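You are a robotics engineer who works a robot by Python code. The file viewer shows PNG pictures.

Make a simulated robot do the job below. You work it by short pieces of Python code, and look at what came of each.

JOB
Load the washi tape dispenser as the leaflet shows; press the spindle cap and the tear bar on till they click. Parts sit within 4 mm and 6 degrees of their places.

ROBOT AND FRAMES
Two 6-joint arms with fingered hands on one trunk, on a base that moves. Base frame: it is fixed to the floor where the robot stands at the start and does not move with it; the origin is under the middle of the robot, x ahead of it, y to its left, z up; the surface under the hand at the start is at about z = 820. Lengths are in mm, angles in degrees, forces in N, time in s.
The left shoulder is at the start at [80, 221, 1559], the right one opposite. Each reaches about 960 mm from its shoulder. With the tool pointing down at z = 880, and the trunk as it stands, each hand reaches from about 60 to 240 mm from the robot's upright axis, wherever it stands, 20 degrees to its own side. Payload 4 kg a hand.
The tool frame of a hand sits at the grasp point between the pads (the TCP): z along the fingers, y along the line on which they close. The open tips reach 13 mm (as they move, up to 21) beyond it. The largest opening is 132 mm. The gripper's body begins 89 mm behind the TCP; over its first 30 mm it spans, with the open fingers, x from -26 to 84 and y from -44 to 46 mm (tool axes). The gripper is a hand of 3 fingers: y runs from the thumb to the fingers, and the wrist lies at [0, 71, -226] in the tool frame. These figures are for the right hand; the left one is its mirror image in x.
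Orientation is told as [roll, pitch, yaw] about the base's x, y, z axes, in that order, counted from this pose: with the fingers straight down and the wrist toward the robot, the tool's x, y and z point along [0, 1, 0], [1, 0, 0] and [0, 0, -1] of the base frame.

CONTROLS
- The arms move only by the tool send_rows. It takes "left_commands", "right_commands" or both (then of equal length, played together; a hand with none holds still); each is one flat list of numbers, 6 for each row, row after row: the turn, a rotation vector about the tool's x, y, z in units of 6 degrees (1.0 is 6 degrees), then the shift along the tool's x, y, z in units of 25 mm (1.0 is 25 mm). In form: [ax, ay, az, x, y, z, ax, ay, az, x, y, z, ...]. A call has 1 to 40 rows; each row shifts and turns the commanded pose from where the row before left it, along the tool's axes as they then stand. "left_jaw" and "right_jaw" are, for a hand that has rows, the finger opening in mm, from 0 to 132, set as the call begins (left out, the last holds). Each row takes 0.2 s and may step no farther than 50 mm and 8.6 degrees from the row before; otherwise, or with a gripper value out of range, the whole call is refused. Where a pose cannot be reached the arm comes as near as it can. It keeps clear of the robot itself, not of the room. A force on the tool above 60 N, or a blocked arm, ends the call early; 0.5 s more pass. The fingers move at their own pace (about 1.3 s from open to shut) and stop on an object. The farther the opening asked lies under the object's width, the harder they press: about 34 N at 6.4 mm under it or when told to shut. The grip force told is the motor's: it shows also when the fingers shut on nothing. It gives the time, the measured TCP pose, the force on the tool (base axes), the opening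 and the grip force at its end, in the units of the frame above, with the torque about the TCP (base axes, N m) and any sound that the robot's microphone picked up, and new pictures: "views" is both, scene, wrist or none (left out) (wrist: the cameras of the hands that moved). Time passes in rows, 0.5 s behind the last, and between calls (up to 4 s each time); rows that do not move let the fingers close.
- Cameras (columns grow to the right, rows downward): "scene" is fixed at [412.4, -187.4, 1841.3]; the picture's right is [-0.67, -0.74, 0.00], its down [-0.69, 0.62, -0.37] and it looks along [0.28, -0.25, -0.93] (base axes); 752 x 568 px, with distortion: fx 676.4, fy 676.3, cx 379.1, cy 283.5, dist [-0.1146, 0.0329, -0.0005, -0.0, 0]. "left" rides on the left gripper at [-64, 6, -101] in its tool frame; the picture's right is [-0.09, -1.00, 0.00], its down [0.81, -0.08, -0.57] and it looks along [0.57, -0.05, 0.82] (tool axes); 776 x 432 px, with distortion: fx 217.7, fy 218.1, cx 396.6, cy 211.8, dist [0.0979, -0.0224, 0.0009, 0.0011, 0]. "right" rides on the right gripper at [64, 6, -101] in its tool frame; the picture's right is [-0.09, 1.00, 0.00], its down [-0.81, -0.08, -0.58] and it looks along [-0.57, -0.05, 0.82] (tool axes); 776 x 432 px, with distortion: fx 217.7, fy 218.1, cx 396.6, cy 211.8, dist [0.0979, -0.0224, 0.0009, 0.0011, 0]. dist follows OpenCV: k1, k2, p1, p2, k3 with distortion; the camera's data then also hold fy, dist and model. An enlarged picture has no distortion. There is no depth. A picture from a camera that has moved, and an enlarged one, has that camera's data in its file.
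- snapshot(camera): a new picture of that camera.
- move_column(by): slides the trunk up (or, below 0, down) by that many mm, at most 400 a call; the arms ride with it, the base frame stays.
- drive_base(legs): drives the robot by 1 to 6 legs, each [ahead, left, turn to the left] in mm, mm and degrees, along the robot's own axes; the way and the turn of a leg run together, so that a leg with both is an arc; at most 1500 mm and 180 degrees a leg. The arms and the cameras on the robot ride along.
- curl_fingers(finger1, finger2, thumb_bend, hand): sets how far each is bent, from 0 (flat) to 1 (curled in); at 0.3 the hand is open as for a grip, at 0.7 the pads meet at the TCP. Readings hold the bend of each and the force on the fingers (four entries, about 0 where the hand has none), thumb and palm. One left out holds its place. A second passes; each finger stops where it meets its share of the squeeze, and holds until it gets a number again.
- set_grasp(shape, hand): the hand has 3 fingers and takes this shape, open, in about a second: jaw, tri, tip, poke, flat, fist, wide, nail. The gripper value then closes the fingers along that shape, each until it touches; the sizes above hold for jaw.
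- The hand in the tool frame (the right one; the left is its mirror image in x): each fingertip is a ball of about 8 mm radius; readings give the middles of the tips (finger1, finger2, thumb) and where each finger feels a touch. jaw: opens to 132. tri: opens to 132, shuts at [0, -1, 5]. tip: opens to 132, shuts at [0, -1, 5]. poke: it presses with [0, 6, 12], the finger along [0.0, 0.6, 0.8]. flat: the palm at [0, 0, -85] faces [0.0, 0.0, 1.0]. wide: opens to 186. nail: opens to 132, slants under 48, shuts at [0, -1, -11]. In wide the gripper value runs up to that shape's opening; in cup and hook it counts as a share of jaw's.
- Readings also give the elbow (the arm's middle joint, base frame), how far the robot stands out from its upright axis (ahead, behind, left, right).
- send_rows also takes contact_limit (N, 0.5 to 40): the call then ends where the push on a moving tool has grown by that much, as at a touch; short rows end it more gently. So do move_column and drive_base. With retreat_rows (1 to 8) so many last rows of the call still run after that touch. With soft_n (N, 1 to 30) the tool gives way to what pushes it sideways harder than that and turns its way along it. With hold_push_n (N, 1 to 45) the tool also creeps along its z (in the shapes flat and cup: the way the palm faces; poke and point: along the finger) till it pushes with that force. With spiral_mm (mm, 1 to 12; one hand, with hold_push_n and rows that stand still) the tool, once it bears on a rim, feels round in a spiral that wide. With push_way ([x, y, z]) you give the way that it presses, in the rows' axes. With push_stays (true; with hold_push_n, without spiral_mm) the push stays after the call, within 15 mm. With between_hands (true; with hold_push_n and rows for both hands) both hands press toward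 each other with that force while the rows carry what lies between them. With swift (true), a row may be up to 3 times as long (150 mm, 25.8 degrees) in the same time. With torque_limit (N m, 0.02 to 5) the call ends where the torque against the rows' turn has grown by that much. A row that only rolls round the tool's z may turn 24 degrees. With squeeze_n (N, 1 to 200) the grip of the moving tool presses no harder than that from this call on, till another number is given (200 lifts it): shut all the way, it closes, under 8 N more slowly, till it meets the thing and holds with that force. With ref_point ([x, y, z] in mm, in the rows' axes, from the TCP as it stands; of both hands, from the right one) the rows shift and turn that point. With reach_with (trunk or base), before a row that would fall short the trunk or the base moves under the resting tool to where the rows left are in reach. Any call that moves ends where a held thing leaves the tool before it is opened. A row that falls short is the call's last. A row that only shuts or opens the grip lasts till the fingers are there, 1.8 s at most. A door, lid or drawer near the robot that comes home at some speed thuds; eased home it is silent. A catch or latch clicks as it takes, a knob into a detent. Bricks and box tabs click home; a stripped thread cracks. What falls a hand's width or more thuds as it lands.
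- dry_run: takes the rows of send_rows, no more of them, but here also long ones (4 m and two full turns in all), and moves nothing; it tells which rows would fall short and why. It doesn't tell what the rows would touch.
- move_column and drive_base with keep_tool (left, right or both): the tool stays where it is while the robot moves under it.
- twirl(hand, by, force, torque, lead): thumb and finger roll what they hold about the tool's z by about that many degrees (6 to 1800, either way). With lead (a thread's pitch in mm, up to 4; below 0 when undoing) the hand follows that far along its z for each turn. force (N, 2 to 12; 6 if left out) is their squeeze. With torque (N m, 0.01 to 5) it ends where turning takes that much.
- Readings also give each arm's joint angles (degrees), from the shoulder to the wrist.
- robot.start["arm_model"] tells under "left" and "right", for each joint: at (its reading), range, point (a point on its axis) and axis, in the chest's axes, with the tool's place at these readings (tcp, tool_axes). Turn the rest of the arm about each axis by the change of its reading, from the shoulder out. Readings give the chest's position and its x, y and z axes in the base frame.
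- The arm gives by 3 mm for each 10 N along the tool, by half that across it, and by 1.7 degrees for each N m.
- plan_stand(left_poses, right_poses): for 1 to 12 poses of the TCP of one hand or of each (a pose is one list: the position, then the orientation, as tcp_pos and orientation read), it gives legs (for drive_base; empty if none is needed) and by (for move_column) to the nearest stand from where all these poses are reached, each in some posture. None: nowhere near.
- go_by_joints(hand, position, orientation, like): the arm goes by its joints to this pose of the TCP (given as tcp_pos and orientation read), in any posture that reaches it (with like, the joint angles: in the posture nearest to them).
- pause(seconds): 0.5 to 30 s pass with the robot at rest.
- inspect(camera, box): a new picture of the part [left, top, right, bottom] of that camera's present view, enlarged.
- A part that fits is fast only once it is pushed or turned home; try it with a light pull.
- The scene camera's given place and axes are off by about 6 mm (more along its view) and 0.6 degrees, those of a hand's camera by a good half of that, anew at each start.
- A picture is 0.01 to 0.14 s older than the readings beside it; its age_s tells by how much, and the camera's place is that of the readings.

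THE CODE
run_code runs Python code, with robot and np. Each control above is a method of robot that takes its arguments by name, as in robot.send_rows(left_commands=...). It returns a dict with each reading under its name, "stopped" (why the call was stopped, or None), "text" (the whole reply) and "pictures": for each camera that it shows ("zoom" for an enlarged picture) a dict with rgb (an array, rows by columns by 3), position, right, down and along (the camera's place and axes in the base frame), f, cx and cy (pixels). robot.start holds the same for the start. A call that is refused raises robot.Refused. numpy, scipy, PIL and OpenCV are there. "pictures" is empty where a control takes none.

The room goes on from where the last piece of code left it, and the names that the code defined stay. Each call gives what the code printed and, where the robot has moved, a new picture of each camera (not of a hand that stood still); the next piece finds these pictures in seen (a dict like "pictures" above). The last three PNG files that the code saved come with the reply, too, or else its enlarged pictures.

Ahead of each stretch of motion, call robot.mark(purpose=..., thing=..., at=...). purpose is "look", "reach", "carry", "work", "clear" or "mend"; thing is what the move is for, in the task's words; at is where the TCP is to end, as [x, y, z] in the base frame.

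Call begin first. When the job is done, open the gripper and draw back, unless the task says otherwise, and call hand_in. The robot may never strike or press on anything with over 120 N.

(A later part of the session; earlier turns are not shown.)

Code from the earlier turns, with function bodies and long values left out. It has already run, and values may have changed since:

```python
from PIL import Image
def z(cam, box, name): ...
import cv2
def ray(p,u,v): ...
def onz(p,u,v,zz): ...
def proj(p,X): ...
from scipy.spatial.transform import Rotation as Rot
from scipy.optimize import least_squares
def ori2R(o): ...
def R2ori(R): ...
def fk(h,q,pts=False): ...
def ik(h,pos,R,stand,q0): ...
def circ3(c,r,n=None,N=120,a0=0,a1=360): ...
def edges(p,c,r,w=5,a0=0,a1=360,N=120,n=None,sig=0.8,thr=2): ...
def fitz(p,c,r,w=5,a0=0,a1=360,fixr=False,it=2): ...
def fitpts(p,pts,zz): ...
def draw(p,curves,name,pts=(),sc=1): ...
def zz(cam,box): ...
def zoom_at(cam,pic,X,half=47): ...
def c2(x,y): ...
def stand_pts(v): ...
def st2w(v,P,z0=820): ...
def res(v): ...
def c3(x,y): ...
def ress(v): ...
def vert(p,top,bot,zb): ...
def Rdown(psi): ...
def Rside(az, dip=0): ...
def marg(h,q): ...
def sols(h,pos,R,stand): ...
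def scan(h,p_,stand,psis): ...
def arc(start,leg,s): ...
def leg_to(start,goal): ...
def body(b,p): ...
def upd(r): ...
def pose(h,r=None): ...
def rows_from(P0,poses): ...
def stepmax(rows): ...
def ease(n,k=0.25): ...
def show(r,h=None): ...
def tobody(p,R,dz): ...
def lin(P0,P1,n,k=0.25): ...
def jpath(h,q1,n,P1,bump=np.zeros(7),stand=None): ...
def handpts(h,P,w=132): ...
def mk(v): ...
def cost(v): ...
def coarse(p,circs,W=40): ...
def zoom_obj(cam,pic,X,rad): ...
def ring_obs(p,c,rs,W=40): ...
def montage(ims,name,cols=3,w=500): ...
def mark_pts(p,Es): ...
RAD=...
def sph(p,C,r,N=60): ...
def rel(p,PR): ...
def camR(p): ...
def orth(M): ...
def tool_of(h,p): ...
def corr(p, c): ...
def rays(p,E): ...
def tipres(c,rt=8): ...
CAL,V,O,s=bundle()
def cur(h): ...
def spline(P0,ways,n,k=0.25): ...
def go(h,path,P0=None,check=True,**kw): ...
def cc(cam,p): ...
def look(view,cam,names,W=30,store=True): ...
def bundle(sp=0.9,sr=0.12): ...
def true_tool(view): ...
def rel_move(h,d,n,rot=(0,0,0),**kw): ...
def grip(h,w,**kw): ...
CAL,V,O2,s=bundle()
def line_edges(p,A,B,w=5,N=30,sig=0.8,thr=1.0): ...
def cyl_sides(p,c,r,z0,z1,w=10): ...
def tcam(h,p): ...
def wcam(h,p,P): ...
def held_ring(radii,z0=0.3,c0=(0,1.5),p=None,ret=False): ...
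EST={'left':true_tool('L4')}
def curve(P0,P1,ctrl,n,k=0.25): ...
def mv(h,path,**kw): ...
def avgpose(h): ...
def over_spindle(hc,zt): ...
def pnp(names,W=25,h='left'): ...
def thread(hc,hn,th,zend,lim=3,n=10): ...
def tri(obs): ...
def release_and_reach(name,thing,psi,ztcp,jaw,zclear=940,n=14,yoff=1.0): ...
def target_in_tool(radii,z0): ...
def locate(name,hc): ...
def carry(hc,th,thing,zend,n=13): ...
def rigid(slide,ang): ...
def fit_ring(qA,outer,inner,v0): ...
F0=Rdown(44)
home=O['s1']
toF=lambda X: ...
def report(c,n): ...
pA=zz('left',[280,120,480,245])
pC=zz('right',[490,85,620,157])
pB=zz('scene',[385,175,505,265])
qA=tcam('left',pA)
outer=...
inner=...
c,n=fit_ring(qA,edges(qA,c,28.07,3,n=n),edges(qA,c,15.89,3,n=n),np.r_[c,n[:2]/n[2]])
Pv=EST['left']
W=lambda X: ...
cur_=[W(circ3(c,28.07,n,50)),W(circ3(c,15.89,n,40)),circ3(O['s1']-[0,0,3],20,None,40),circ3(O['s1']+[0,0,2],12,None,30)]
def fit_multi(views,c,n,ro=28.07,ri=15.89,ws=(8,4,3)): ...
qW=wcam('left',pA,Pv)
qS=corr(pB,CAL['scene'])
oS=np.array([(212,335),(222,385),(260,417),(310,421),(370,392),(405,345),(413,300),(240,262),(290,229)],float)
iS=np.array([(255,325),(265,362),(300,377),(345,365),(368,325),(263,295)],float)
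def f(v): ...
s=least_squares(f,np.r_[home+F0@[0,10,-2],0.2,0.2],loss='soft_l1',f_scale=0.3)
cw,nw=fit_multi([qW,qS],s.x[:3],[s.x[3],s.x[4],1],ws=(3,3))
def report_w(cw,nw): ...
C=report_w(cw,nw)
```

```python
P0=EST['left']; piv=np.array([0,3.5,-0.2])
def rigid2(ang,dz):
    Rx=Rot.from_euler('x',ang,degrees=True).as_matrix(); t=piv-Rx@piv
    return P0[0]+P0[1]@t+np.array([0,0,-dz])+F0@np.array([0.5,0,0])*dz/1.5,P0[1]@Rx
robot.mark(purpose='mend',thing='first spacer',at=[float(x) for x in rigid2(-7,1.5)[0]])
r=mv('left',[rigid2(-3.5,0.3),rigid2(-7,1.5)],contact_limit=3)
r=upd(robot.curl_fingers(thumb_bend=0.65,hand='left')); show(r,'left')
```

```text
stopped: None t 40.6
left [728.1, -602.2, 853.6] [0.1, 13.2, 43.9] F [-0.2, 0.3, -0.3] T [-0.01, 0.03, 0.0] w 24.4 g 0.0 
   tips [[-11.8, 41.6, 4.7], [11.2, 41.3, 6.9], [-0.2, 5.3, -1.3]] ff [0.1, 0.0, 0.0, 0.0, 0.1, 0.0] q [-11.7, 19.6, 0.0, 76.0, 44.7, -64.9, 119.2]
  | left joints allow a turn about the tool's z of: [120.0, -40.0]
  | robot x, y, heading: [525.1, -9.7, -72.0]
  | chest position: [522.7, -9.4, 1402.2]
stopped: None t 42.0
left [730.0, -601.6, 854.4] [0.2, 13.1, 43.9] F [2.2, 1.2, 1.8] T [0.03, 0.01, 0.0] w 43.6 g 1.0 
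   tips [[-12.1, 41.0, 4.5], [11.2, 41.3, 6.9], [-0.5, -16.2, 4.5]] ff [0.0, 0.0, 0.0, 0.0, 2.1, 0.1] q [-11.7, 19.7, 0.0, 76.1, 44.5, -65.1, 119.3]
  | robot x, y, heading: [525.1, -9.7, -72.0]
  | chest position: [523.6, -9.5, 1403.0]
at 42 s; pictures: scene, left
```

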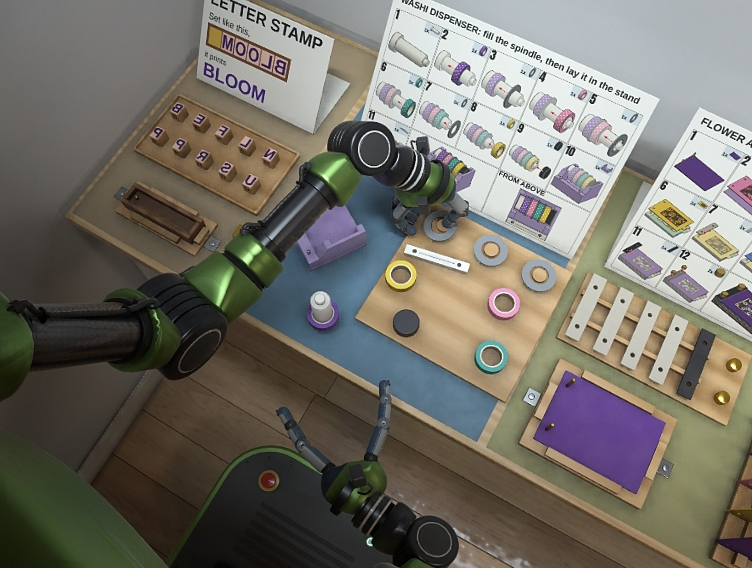

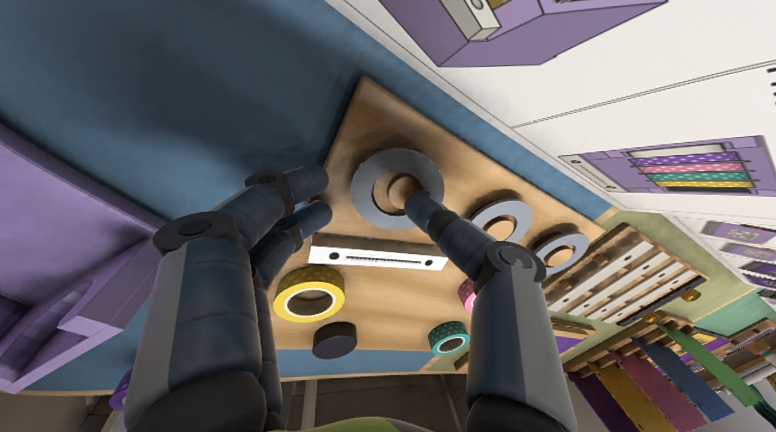

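```python
pA=zz('left',[280,120,480,245]); pC=zz('right',[490,85,620,157]); pB=zz('scene',[385,175,505,265])
Image.fromarray(pA['rgb']).save('a.png'); Image.fromarray(cv2.resize(pC['rgb'],None,fx=1.6,fy=1.6)).save('c.png'); Image.fromarray(pB['rgb']).save('b.png')
print((np.array(eval(robot.dry_run(left_commands=[0]*6)['text'].split(': ')[-1]))-home)@F0)
```

```text
[[-10.32  47.33   0.23]
 [ 13.71  46.91   1.23]
 [  1.34 -13.69 -13.77]]
at 42 s; pictures: scene, left, a.png, c.png, b.png
```

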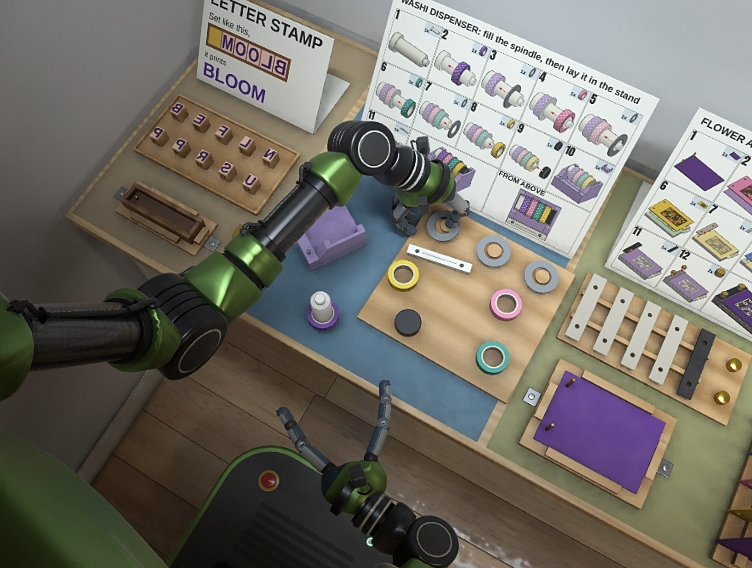

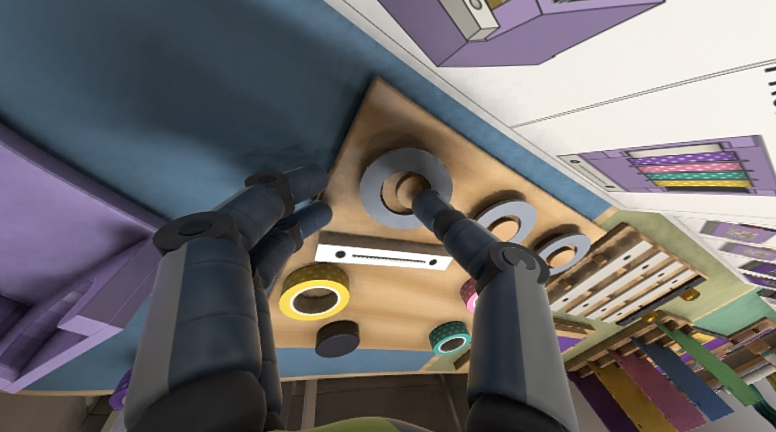

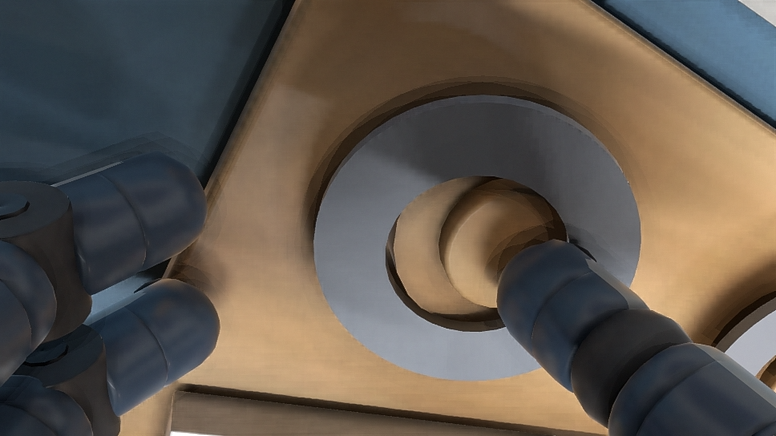

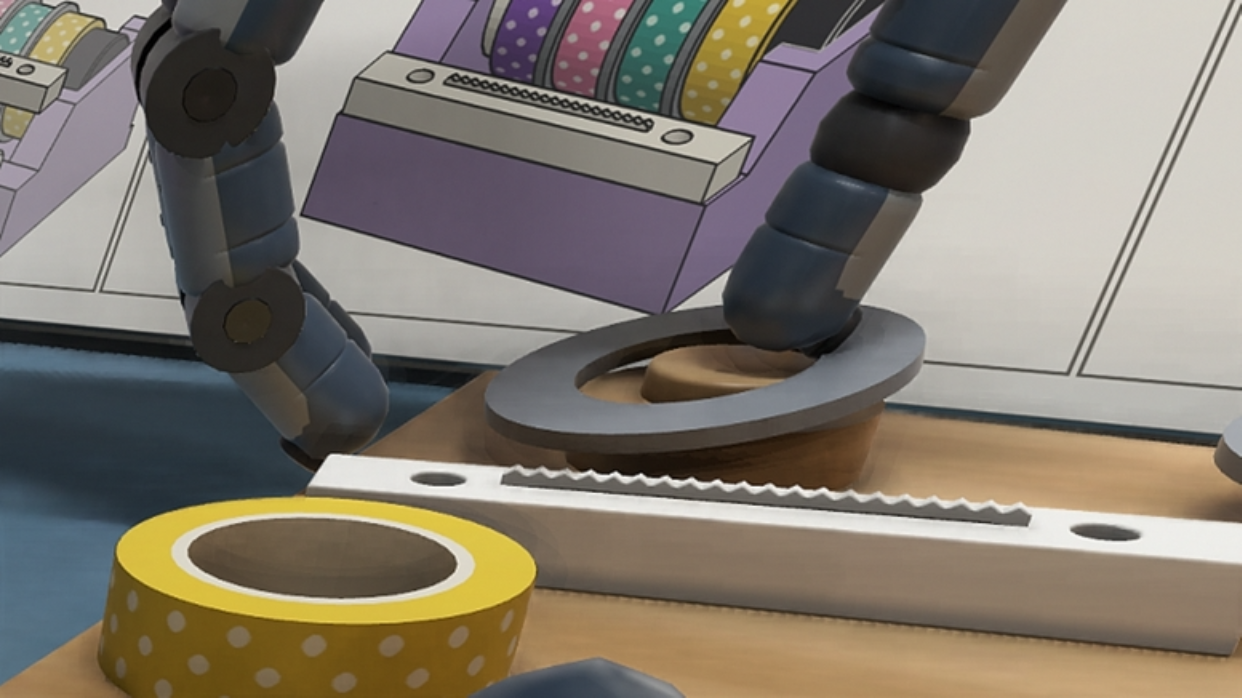

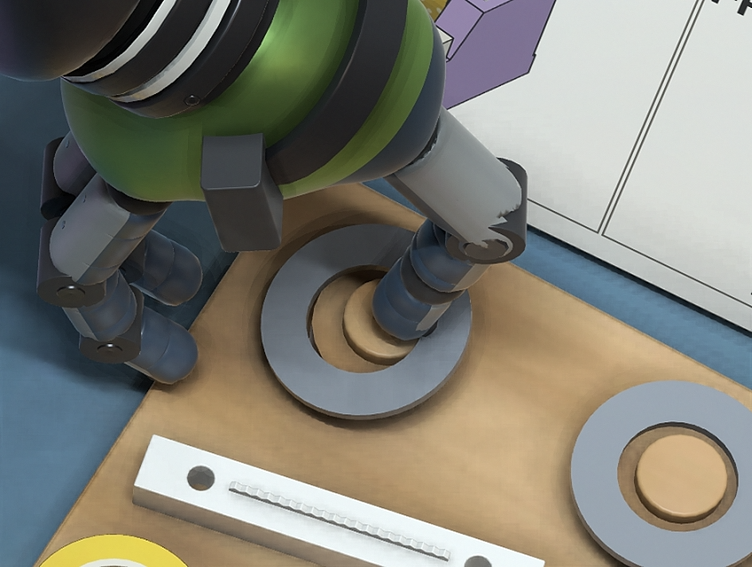

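```python
def scene_ring(n_,W=45,guess=None):
    pic=corr(robot.snapshot(camera='scene')['pictures']['scene'],CAL['scene']); c=O[n_] if guess is None else guess
    p=corr(zoom_at('scene',pic,c),CAL['scene']); o=ring_obs(p,c,RAD[n_],W); return o[-1][0],o[-1][1],o[-1][3],p
OLD={k:v.copy() for k,v in O.items()}
for n_ in ('yellow','pink','teal','s2','s3'):
    c,r_,e,p=scene_ring(n_); print(n_,c,c-O[n_],round(r_,2),round(e,3)); O[n_]=c
A=np.array([OLD[k][:2] for k in ('yellow','pink','teal','s2','s3')]); B=np.array([O[k][:2] for k in ('yellow','pink','teal','s2','s3')])
def rigid_fit(A,B):
    a,b=A.mean(0),B.mean(0); U,_,Vt=np.linalg.svd((B-b).T@(A-a)); R=U@Vt; return R,b-R@a
R2,t2=rigid_fit(A,B); print('tray turn',np.degrees(np.arctan2(R2[1,0],R2[0,0])),np.abs(A@R2.T+t2-B).max())
for k in ('s1','cap'): O[k]=np.r_[R2@OLD[k][:2]+t2,OLD[k][2]]; print(k,O[k],O[k]-OLD[k])
home=O['s1']
Pv,ims=pnp(['teal','yellow','s3']); EST['left']=Pv
qW=wcam('left',pA,Pv); qS=corr(pB,CAL['scene'])
oS=np.array([(261,320),(275,372),(320,408),(370,414),(430,395),(465,350),(280,265),(340,228),(390,225)],float); iS=np.array([(308,320),(322,357),(360,373),(400,362),(325,283),(360,266)],float)
outer=np.array([(480,100),(400,120),(340,170),(315,240),(330,305),(385,358),(470,380),(530,373),(638,260),(635,190),(600,140),(540,108)],float); inner=np.array([(480,176),(430,186),(395,218),(386,260),(405,305),(460,330),(560,220),(530,190)],float)
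s=least_squares(f,np.r_[home+F0@[0,5,-2],0.1,0.1],loss='soft_l1',f_scale=0.3)
cw,nw=fit_multi([qW,qS],s.x[:3],[s.x[3],s.x[4],1],ws=(3,3)); C=report_w(cw,nw)
print((np.array(eval(robot.dry_run(left_commands=[0]*6)['text'].split(': ')[-1]))-home)@F0)
draw(qS,[circ3(cw,28.07,nw,50),circ3(cw,15.89,nw,40),circ3(home-[0,0,3],20,None,40),circ3(home+[0,0,2],11.5,None,30)],'b.png',sc=2)
```

```text
yellow [ 700.06 -501.67  842.2 ] [-3.93 -6.74  0.  ] 15.99 0.017
pink [ 553.7  -589.65  842.2 ] [-6.04 -2.67  0.  ] 15.99 0.008
teal [ 506.29 -511.22  842.2 ] [-4.27 -1.46  0.  ] 15.98 0.009
s2 [ 632.54 -640.92  840.23] [-7.35 -4.61  0.  ] 15.9 0.007
s3 [ 548.48 -666.75  840.23] [-7.65 -2.5   0.  ] 15.89 0.003
tray turn -1.4333945839668014 0.36878415791250063
s1 [ 717.14 -615.28  840.23] [-6.64 -6.83  0.  ]
cap [ 636.17 -452.99  841.28] [-2.6  -4.76  0.  ]
pnp shift [-0.27 -0.6   0.69  0.11  0.17 -0.12] cost 29.5
res 0.03816144112739295
top centre [[ 1.1   5.17 -1.92]] tilt 11.789937928096082 n [ 0.04  0.2  -0.98] lowest mid-edge [ 6.58 31.79  5.28] highest [ -4.49 -22.04  -6.19]
[[-10.02  56.85   0.23]
 [ 14.02  56.43   1.23]
 [  1.64  -4.17 -13.77]]
at 42 s; pictures: scene, b.png
```

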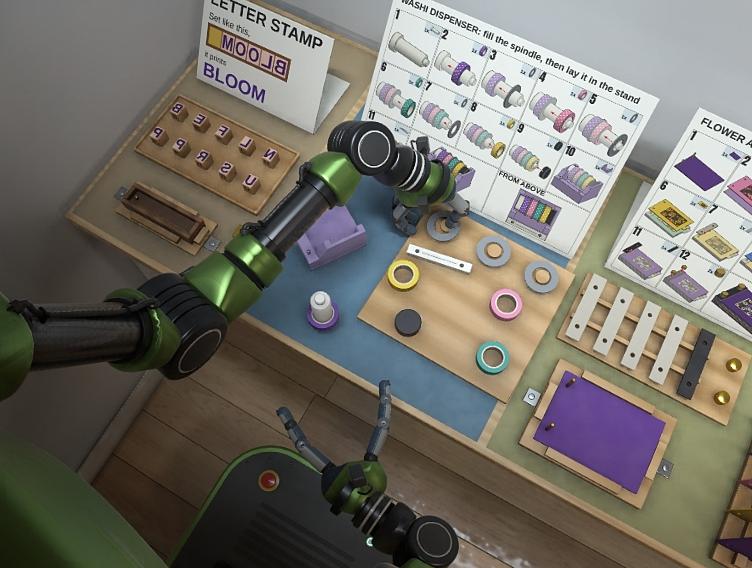

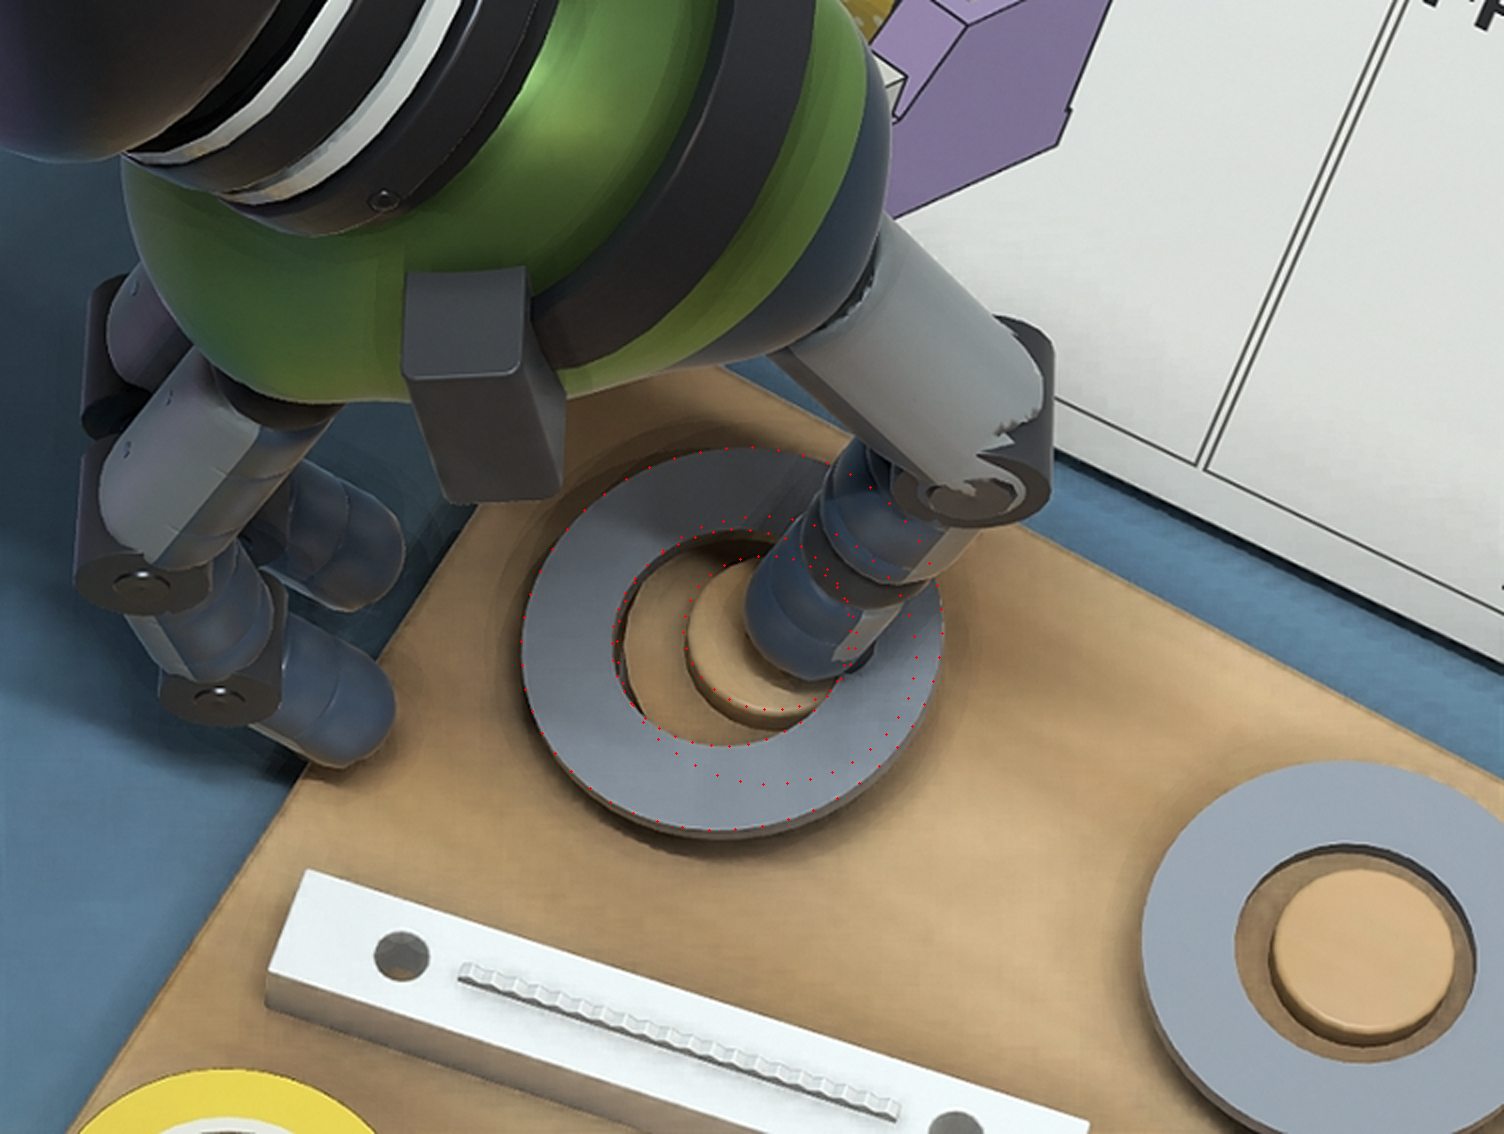

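```python
P0=EST['left']; tipw=np.array(eval(robot.dry_run(left_commands=[0]*6)['text'].split(': ')[-1]),float)[2]; piv=P0[1].T@(tipw-P0[0]); print(piv)
piv=np.array([0,piv[1],4.0]); t0=(P0[0]+P0[1]@piv-home)@F0; print(t0)
def thumb_at(y,z_,tilt,x=0.0):
    R=F0@Rot.from_euler('x',tilt,degrees=True).as_matrix(); return home+F0@np.array([x,y,z_])-R@piv,R
path=[thumb_at(t0[1]+1.2,-17,11,t0[0]),thumb_at(-8,-20.5,6,0),thumb_at(-15,-20,1,-1),thumb_at(-16.5,-17.8,0,-1.5),thumb_at(-18,-15.3,0,-2),thumb_at(-19.5,-13.4,0,-2.5)]
robot.mark(purpose='mend',thing='first spacer',at=[float(x) for x in path[-1][0]])
r=mv('left',path,contact_limit=2.5)
pA=zz('left',[300,120,500,245]); pC=zz('right',[490,85,620,157]); pB=zz('scene',[385,175,505,265])
Image.fromarray(pA['rgb']).save('a.png'); Image.fromarray(cv2.resize(pC['rgb'],None,fx=1.6,fy=1.6)).save('c.png'); Image.fromarray(pB['rgb']).save('b.png')
```

```text
[  0.21 -22.32   5.46]
[  1.43  -3.84 -15.19]
stopped: None t 44.5
left [721.1, -615.9, 858.0] [0.1, 0.2, 43.8] F [-0.5, -0.1, 1.3] T [-0.01, 0.06, 0.03] w 44.9 g 0.8 
   tips [[-12.1, 41.0, 4.5], [11.2, 41.3, 6.9], [0.4, -17.6, 3.9]] ff [0.0, 0.1, 0.1, 0.0, 1.6, 0.0] q [-16.8, 27.4, 0.0, 68.3, 30.8, -69.2, 128.1]
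  | left joints allow a turn about the tool's z of: [80.0, -30.0]
  | robot x, y, heading: [525.1, -9.7, -72.0]
  | chest position: [522.2, -9.4, 1403.1]
at 45 s; pictures: scene, left, a.png, c.png, b.png
```

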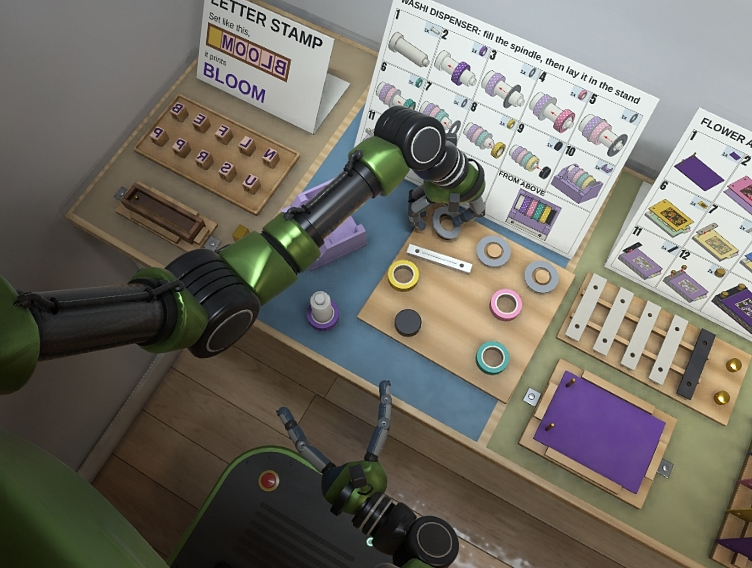

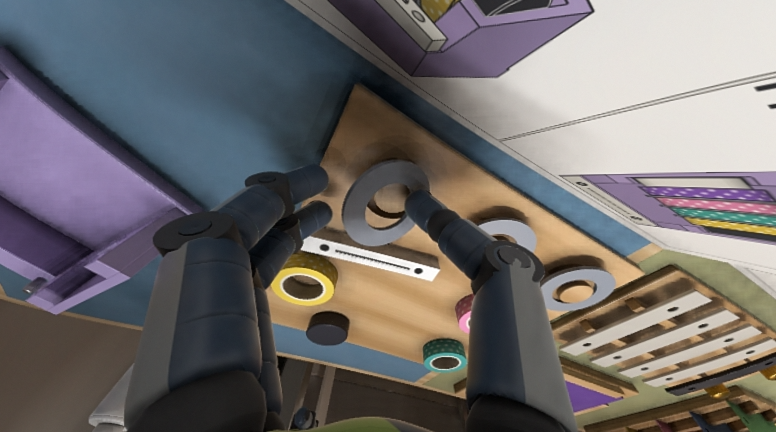

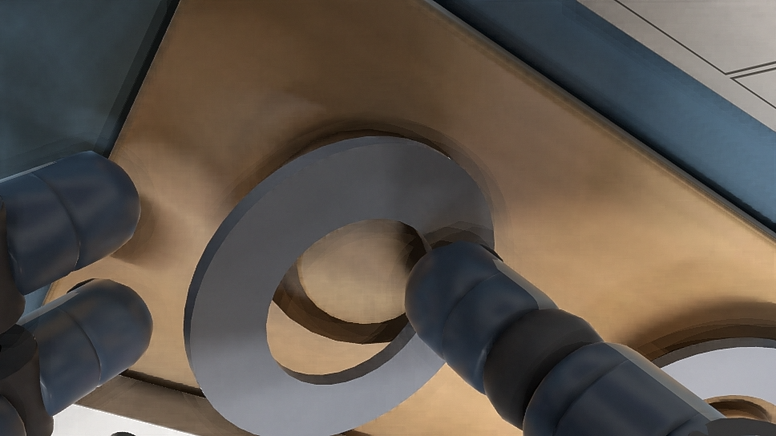

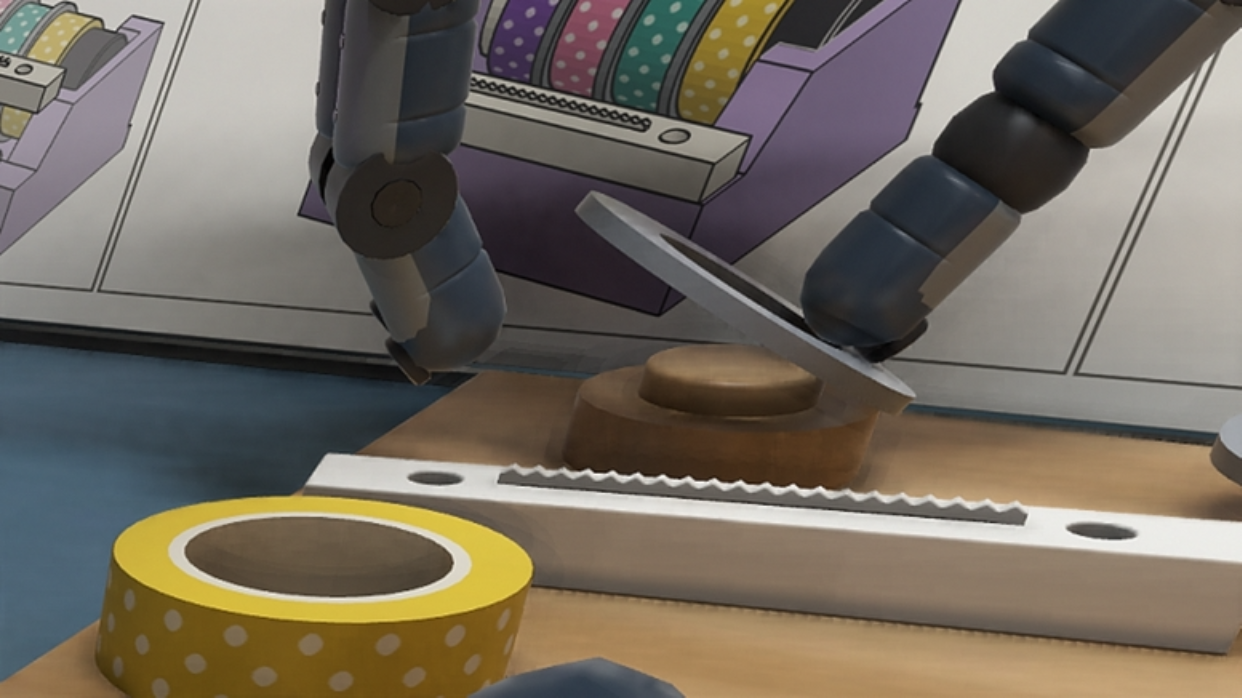

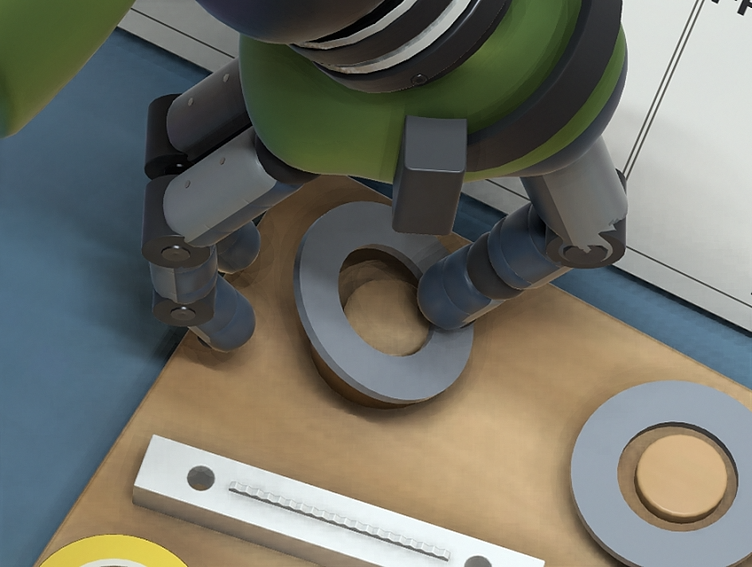

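```python
Pv,ims=pnp(['teal','yellow','s3']); EST['left']=Pv
qW=wcam('left',pA,Pv); qS=corr(pB,CAL['scene'])
oS=np.array([(300,280),(315,335),(355,383),(405,401),(450,388),(472,345),(310,235),(350,204),(385,205)],float); iS=np.array([(338,280),(350,325),(390,355),(425,345),(345,255),(380,245),(415,262)],float)
outer=np.array([(400,143),(330,160),(255,210),(205,285),(190,350),(215,410),(400,405),(440,370),(493,235),(485,185),(450,152)],float); inner=np.array([(385,219),(330,232),(285,275),(266,330),(285,373),(330,385),(380,370),(412,340),(420,232)],float)
s=least_squares(f,np.r_[home+F0@[0,1,-10],-0.35,-0.35],loss='soft_l1',f_scale=0.3)
cw,nw=fit_multi([qW,qS],s.x[:3],[s.x[3],s.x[4],1],ws=(3,3)); C=report_w(cw,nw)
toF=lambda X:(np.atleast_2d(X)-home)@F0
for r_ in (28.07,15.89):
    C=toF(circ3(cw-3*nw,r_,nw,72)); print('bottom face, lowest point of r',r_,C[C[:,2].argmax()])
print(toF(np.array(eval(robot.dry_run(left_commands=[0]*6)['text'].split(': ')[-1]))))
draw(qS,[circ3(cw,28.07,nw,50),circ3(cw,15.89,nw,40),circ3(home-[0,0,3],20,None,40),circ3(home+[0,0,2],11.5,None,30)],'b.png',sc=2)
```

```text
pnp shift [-0.27 -0.73  0.11 -0.17  0.17  0.01] cost 42.6
res 0.0573509669062906
top centre [[  0.6    0.38 -12.55]] tilt 30.091427511896573 n [-0.   -0.5  -0.87] lowest mid-edge [  0.44 -23.15   2.83] highest [  0.77  25.42 -25.32]
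bottom face, lowest point of r 28.07 [  0.45 -22.4    4.12]
bottom face, lowest point of r 15.89 [  0.52 -11.86  -1.98]
[[-13.79  43.48 -11.77]
 [ 10.25  43.06 -10.77]
 [ -2.1  -16.13 -11.77]]
at 45 s; pictures: scene, b.png
```

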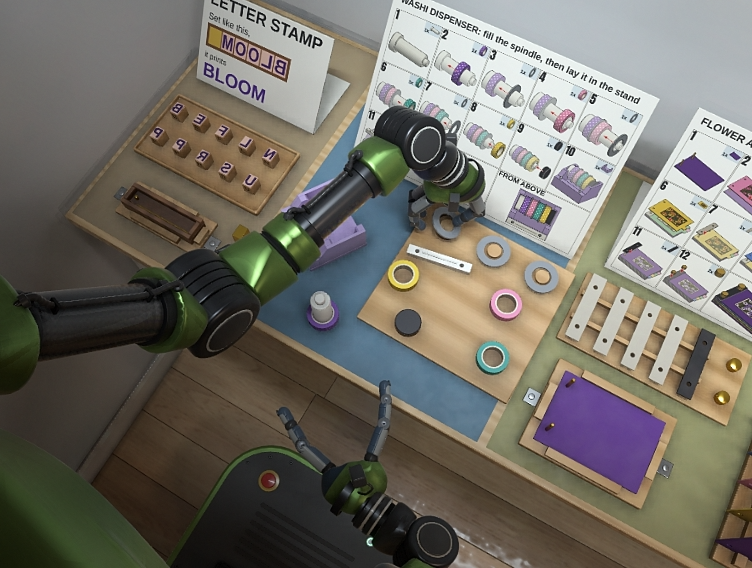

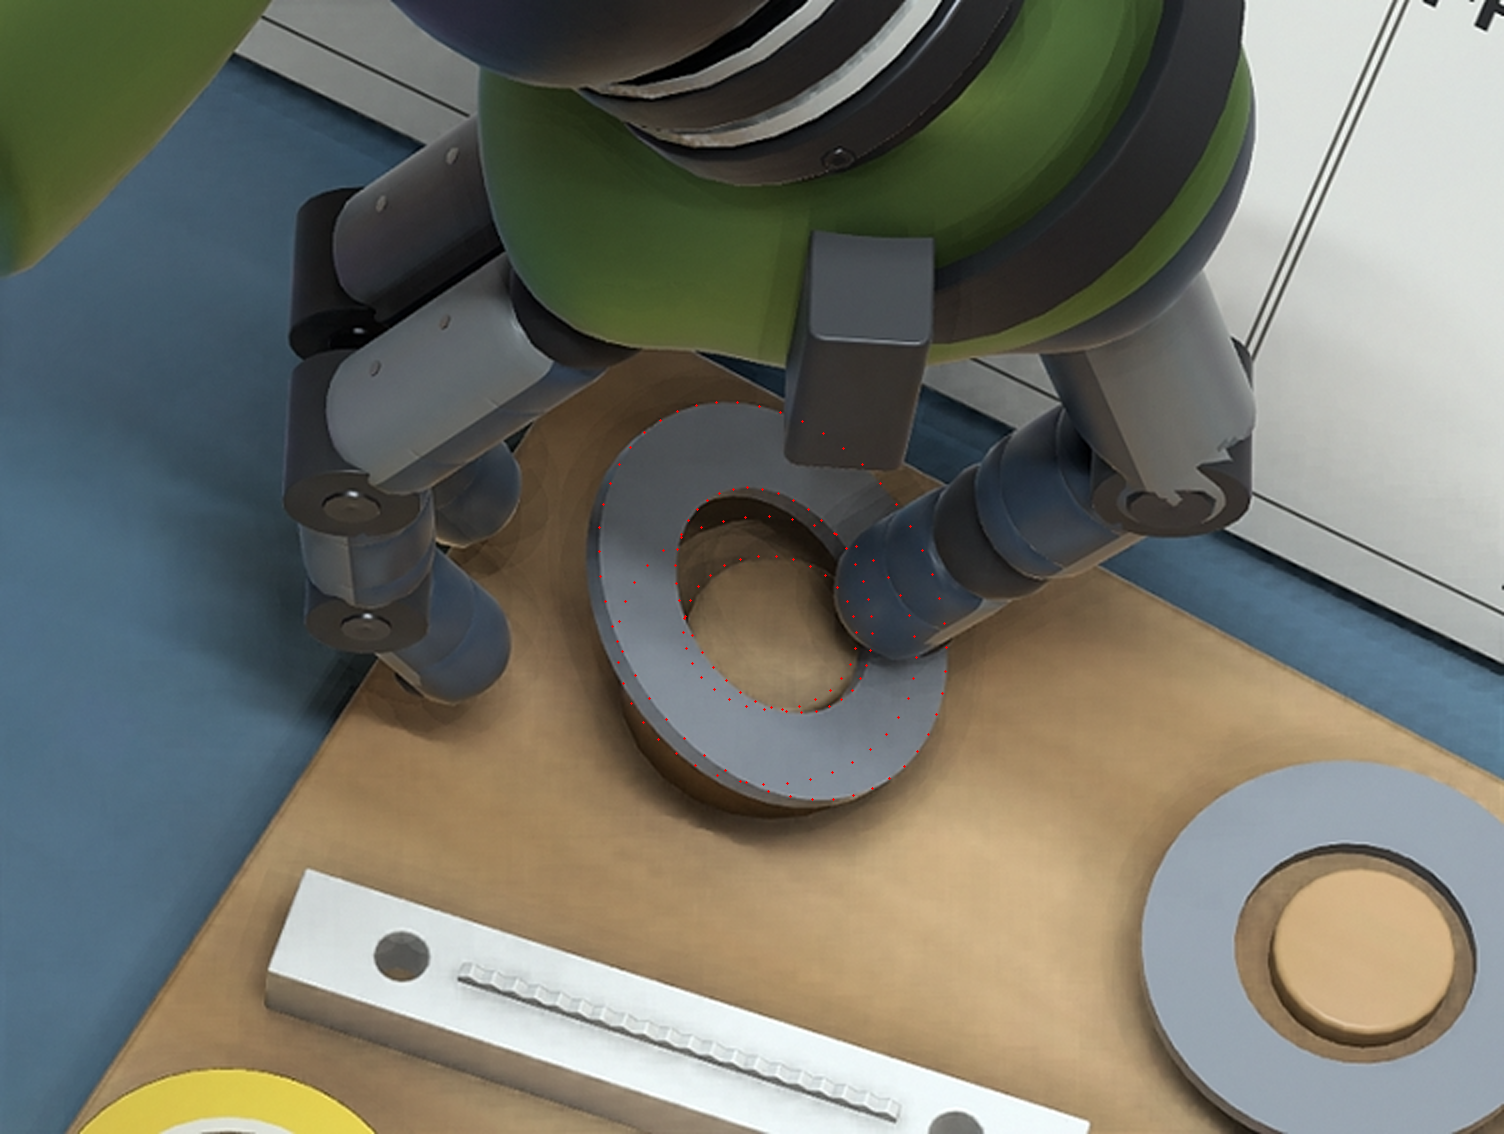

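```python
robot.mark(purpose='mend',thing='first spacer',at=[float(x) for x in EST['left'][0]+F0@[0,-3.5,1.5]])
P0=EST['left']; r=mv('left',[(P0[0]+F0@np.array([0,-1.75,0.75]),P0[1]),(P0[0]+F0@np.array([0,-3.5,1.5]),P0[1])],contact_limit=1.5)
pA=zz('left',[300,120,500,245]); pC=zz('right',[490,85,620,157]); pB=zz('scene',[385,175,505,265])
Image.fromarray(cv2.resize(pC['rgb'],None,fx=1.6,fy=1.6)).save('c.png')
qS=corr(pB,CAL['scene']); draw(qS,[circ3(cw,28.07,nw,50),circ3(cw,15.89,nw,40),circ3(O['s2'],28.07,None,50)],'b.png',sc=2)
```

```text
stopped: None t 45.7
left [718.2, -617.0, 856.8] [0.1, 0.2, 43.8] F [0.5, 0.1, 2.2] T [-0.04, 0.0, 0.01] w 45.5 g 0.9 
   tips [[-12.1, 41.0, 4.5], [11.2, 41.3, 6.9], [0.2, -19.3, 5.1]] ff [0.0, 0.0, 0.0, 0.0, 1.7, 0.0] q [-17.0, 27.8, 0.0, 67.4, 30.8, -68.6, 128.1]
  | left joints allow a turn about the tool's z of: [80.0, -30.0]
  | robot x, y, heading: [525.1, -9.7, -72.0]
  | chest position: [522.2, -9.3, 1403.1]
at 46 s; pictures: scene, c.png, b.png
```

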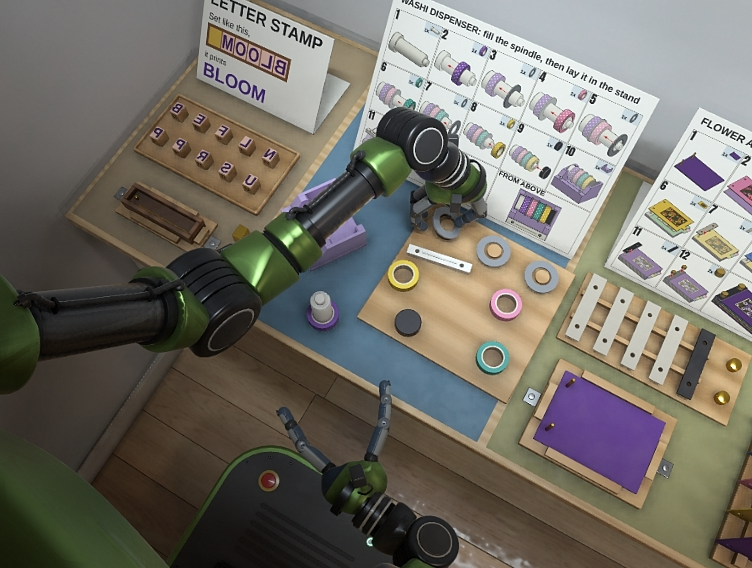

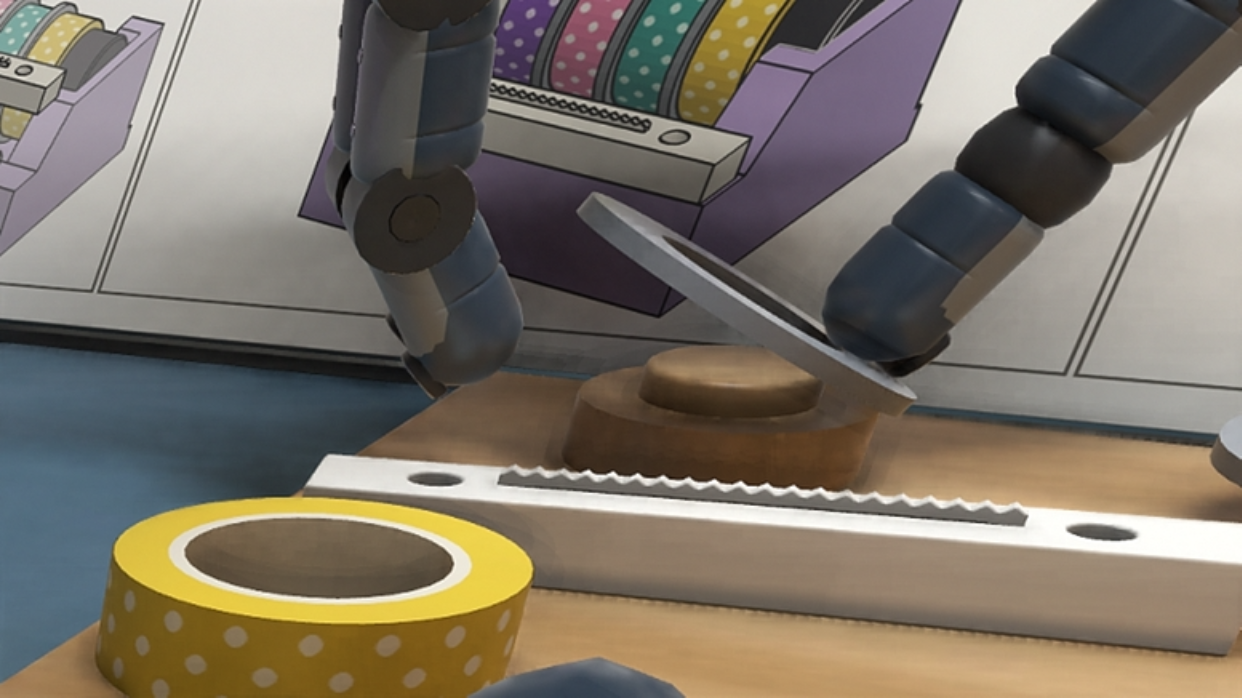

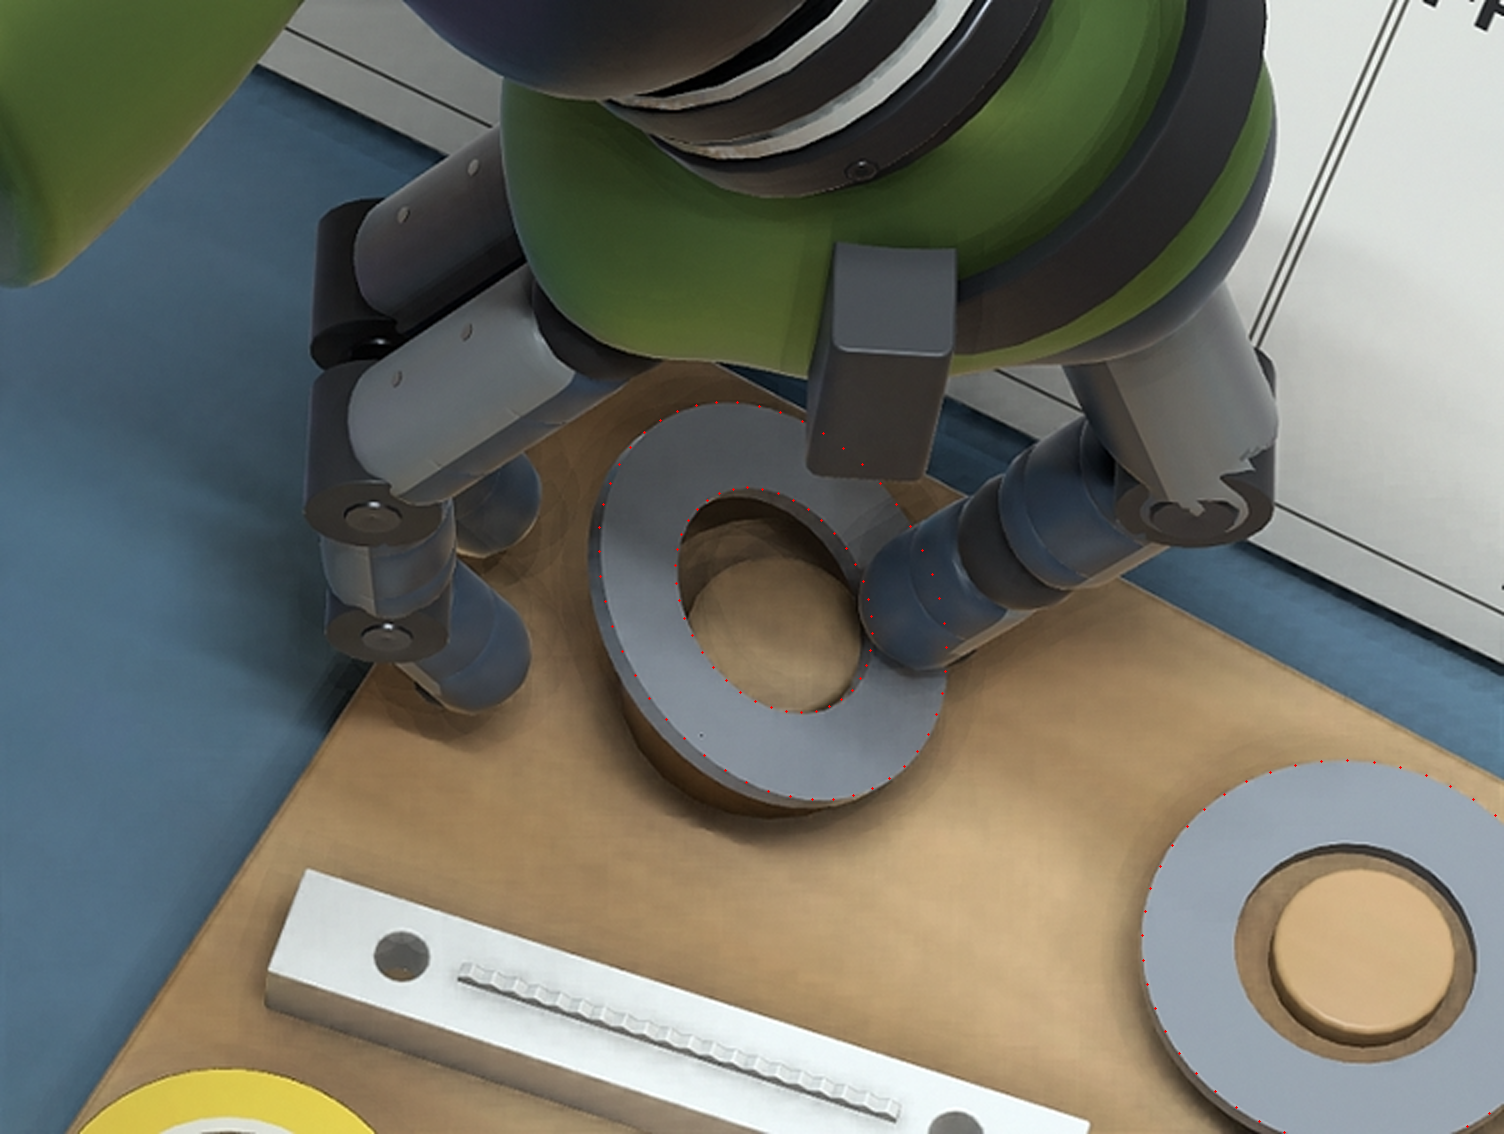

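```python
P0=EST['left']; print((P0[0]-home)@F0)
robot.mark(purpose='mend',thing='first spacer',at=[float(x) for x in P0[0]+[0,0,7]])
r=mv('left',[(P0[0]+np.array([0,0,3.]),P0[1]),(P0[0]+np.array([0,0,7.]),P0[1])])
r=grip('left',70)
pA=zz('left',[300,120,500,245]); pC=zz('right',[490,85,620,157]); pB=zz('scene',[385,175,505,265])
Image.fromarray(cv2.resize(pC['rgb'],None,fx=1.6,fy=1.6)).save('c.png'); Image.fromarray(pA['rgb']).save('a.png')
```

```text
[ -2.84  -1.38 -16.01]
stopped: None t 46.8
left [718.5, -617.9, 863.4] [0.1, 0.2, 43.8] F [0.2, -0.2, 0.0] T [0.02, -0.02, -0.01] w 43.1 g 0.2 
   tips [[-12.1, 41.0, 4.5], [11.2, 41.3, 6.9], [-0.2, -16.4, 4.1]] ff [0.0, 0.0, 0.1, 0.1, 0.1, 0.0] q [-17.0, 27.8, 0.0, 68.5, 30.5, -69.5, 128.6]
  | left joints allow a turn about the tool's z of: [80.0, -30.0]
  | robot x, y, heading: [525.1, -9.7, -72.0]
  | chest position: [522.3, -9.6, 1403.1]
stopped: None t 47.6
left [718.7, -618.1, 863.6] [0.1, 0.2, 43.8] F [0.2, -0.2, -0.1] T [0.01, 0.0, 0.01] w 69.4 g 0.0 
   tips [[-13.0, 43.7, 4.7], [12.5, 42.7, 6.1], [-0.1, -44.1, 2.9]] ff [0.0, 0.0, 0.0, 0.1, 0.1, 0.1] q [-17.0, 27.8, 0.0, 68.5, 30.5, -69.5, 128.6]
  | left joints allow a turn about the tool's z of: [80.0, -30.0]
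  | robot x, y, heading: [525.1, -9.7, -72.0]
  | chest position: [522.3, -9.6, 1403.1]
at 48 s; pictures: scene, left, c.png, a.png
```

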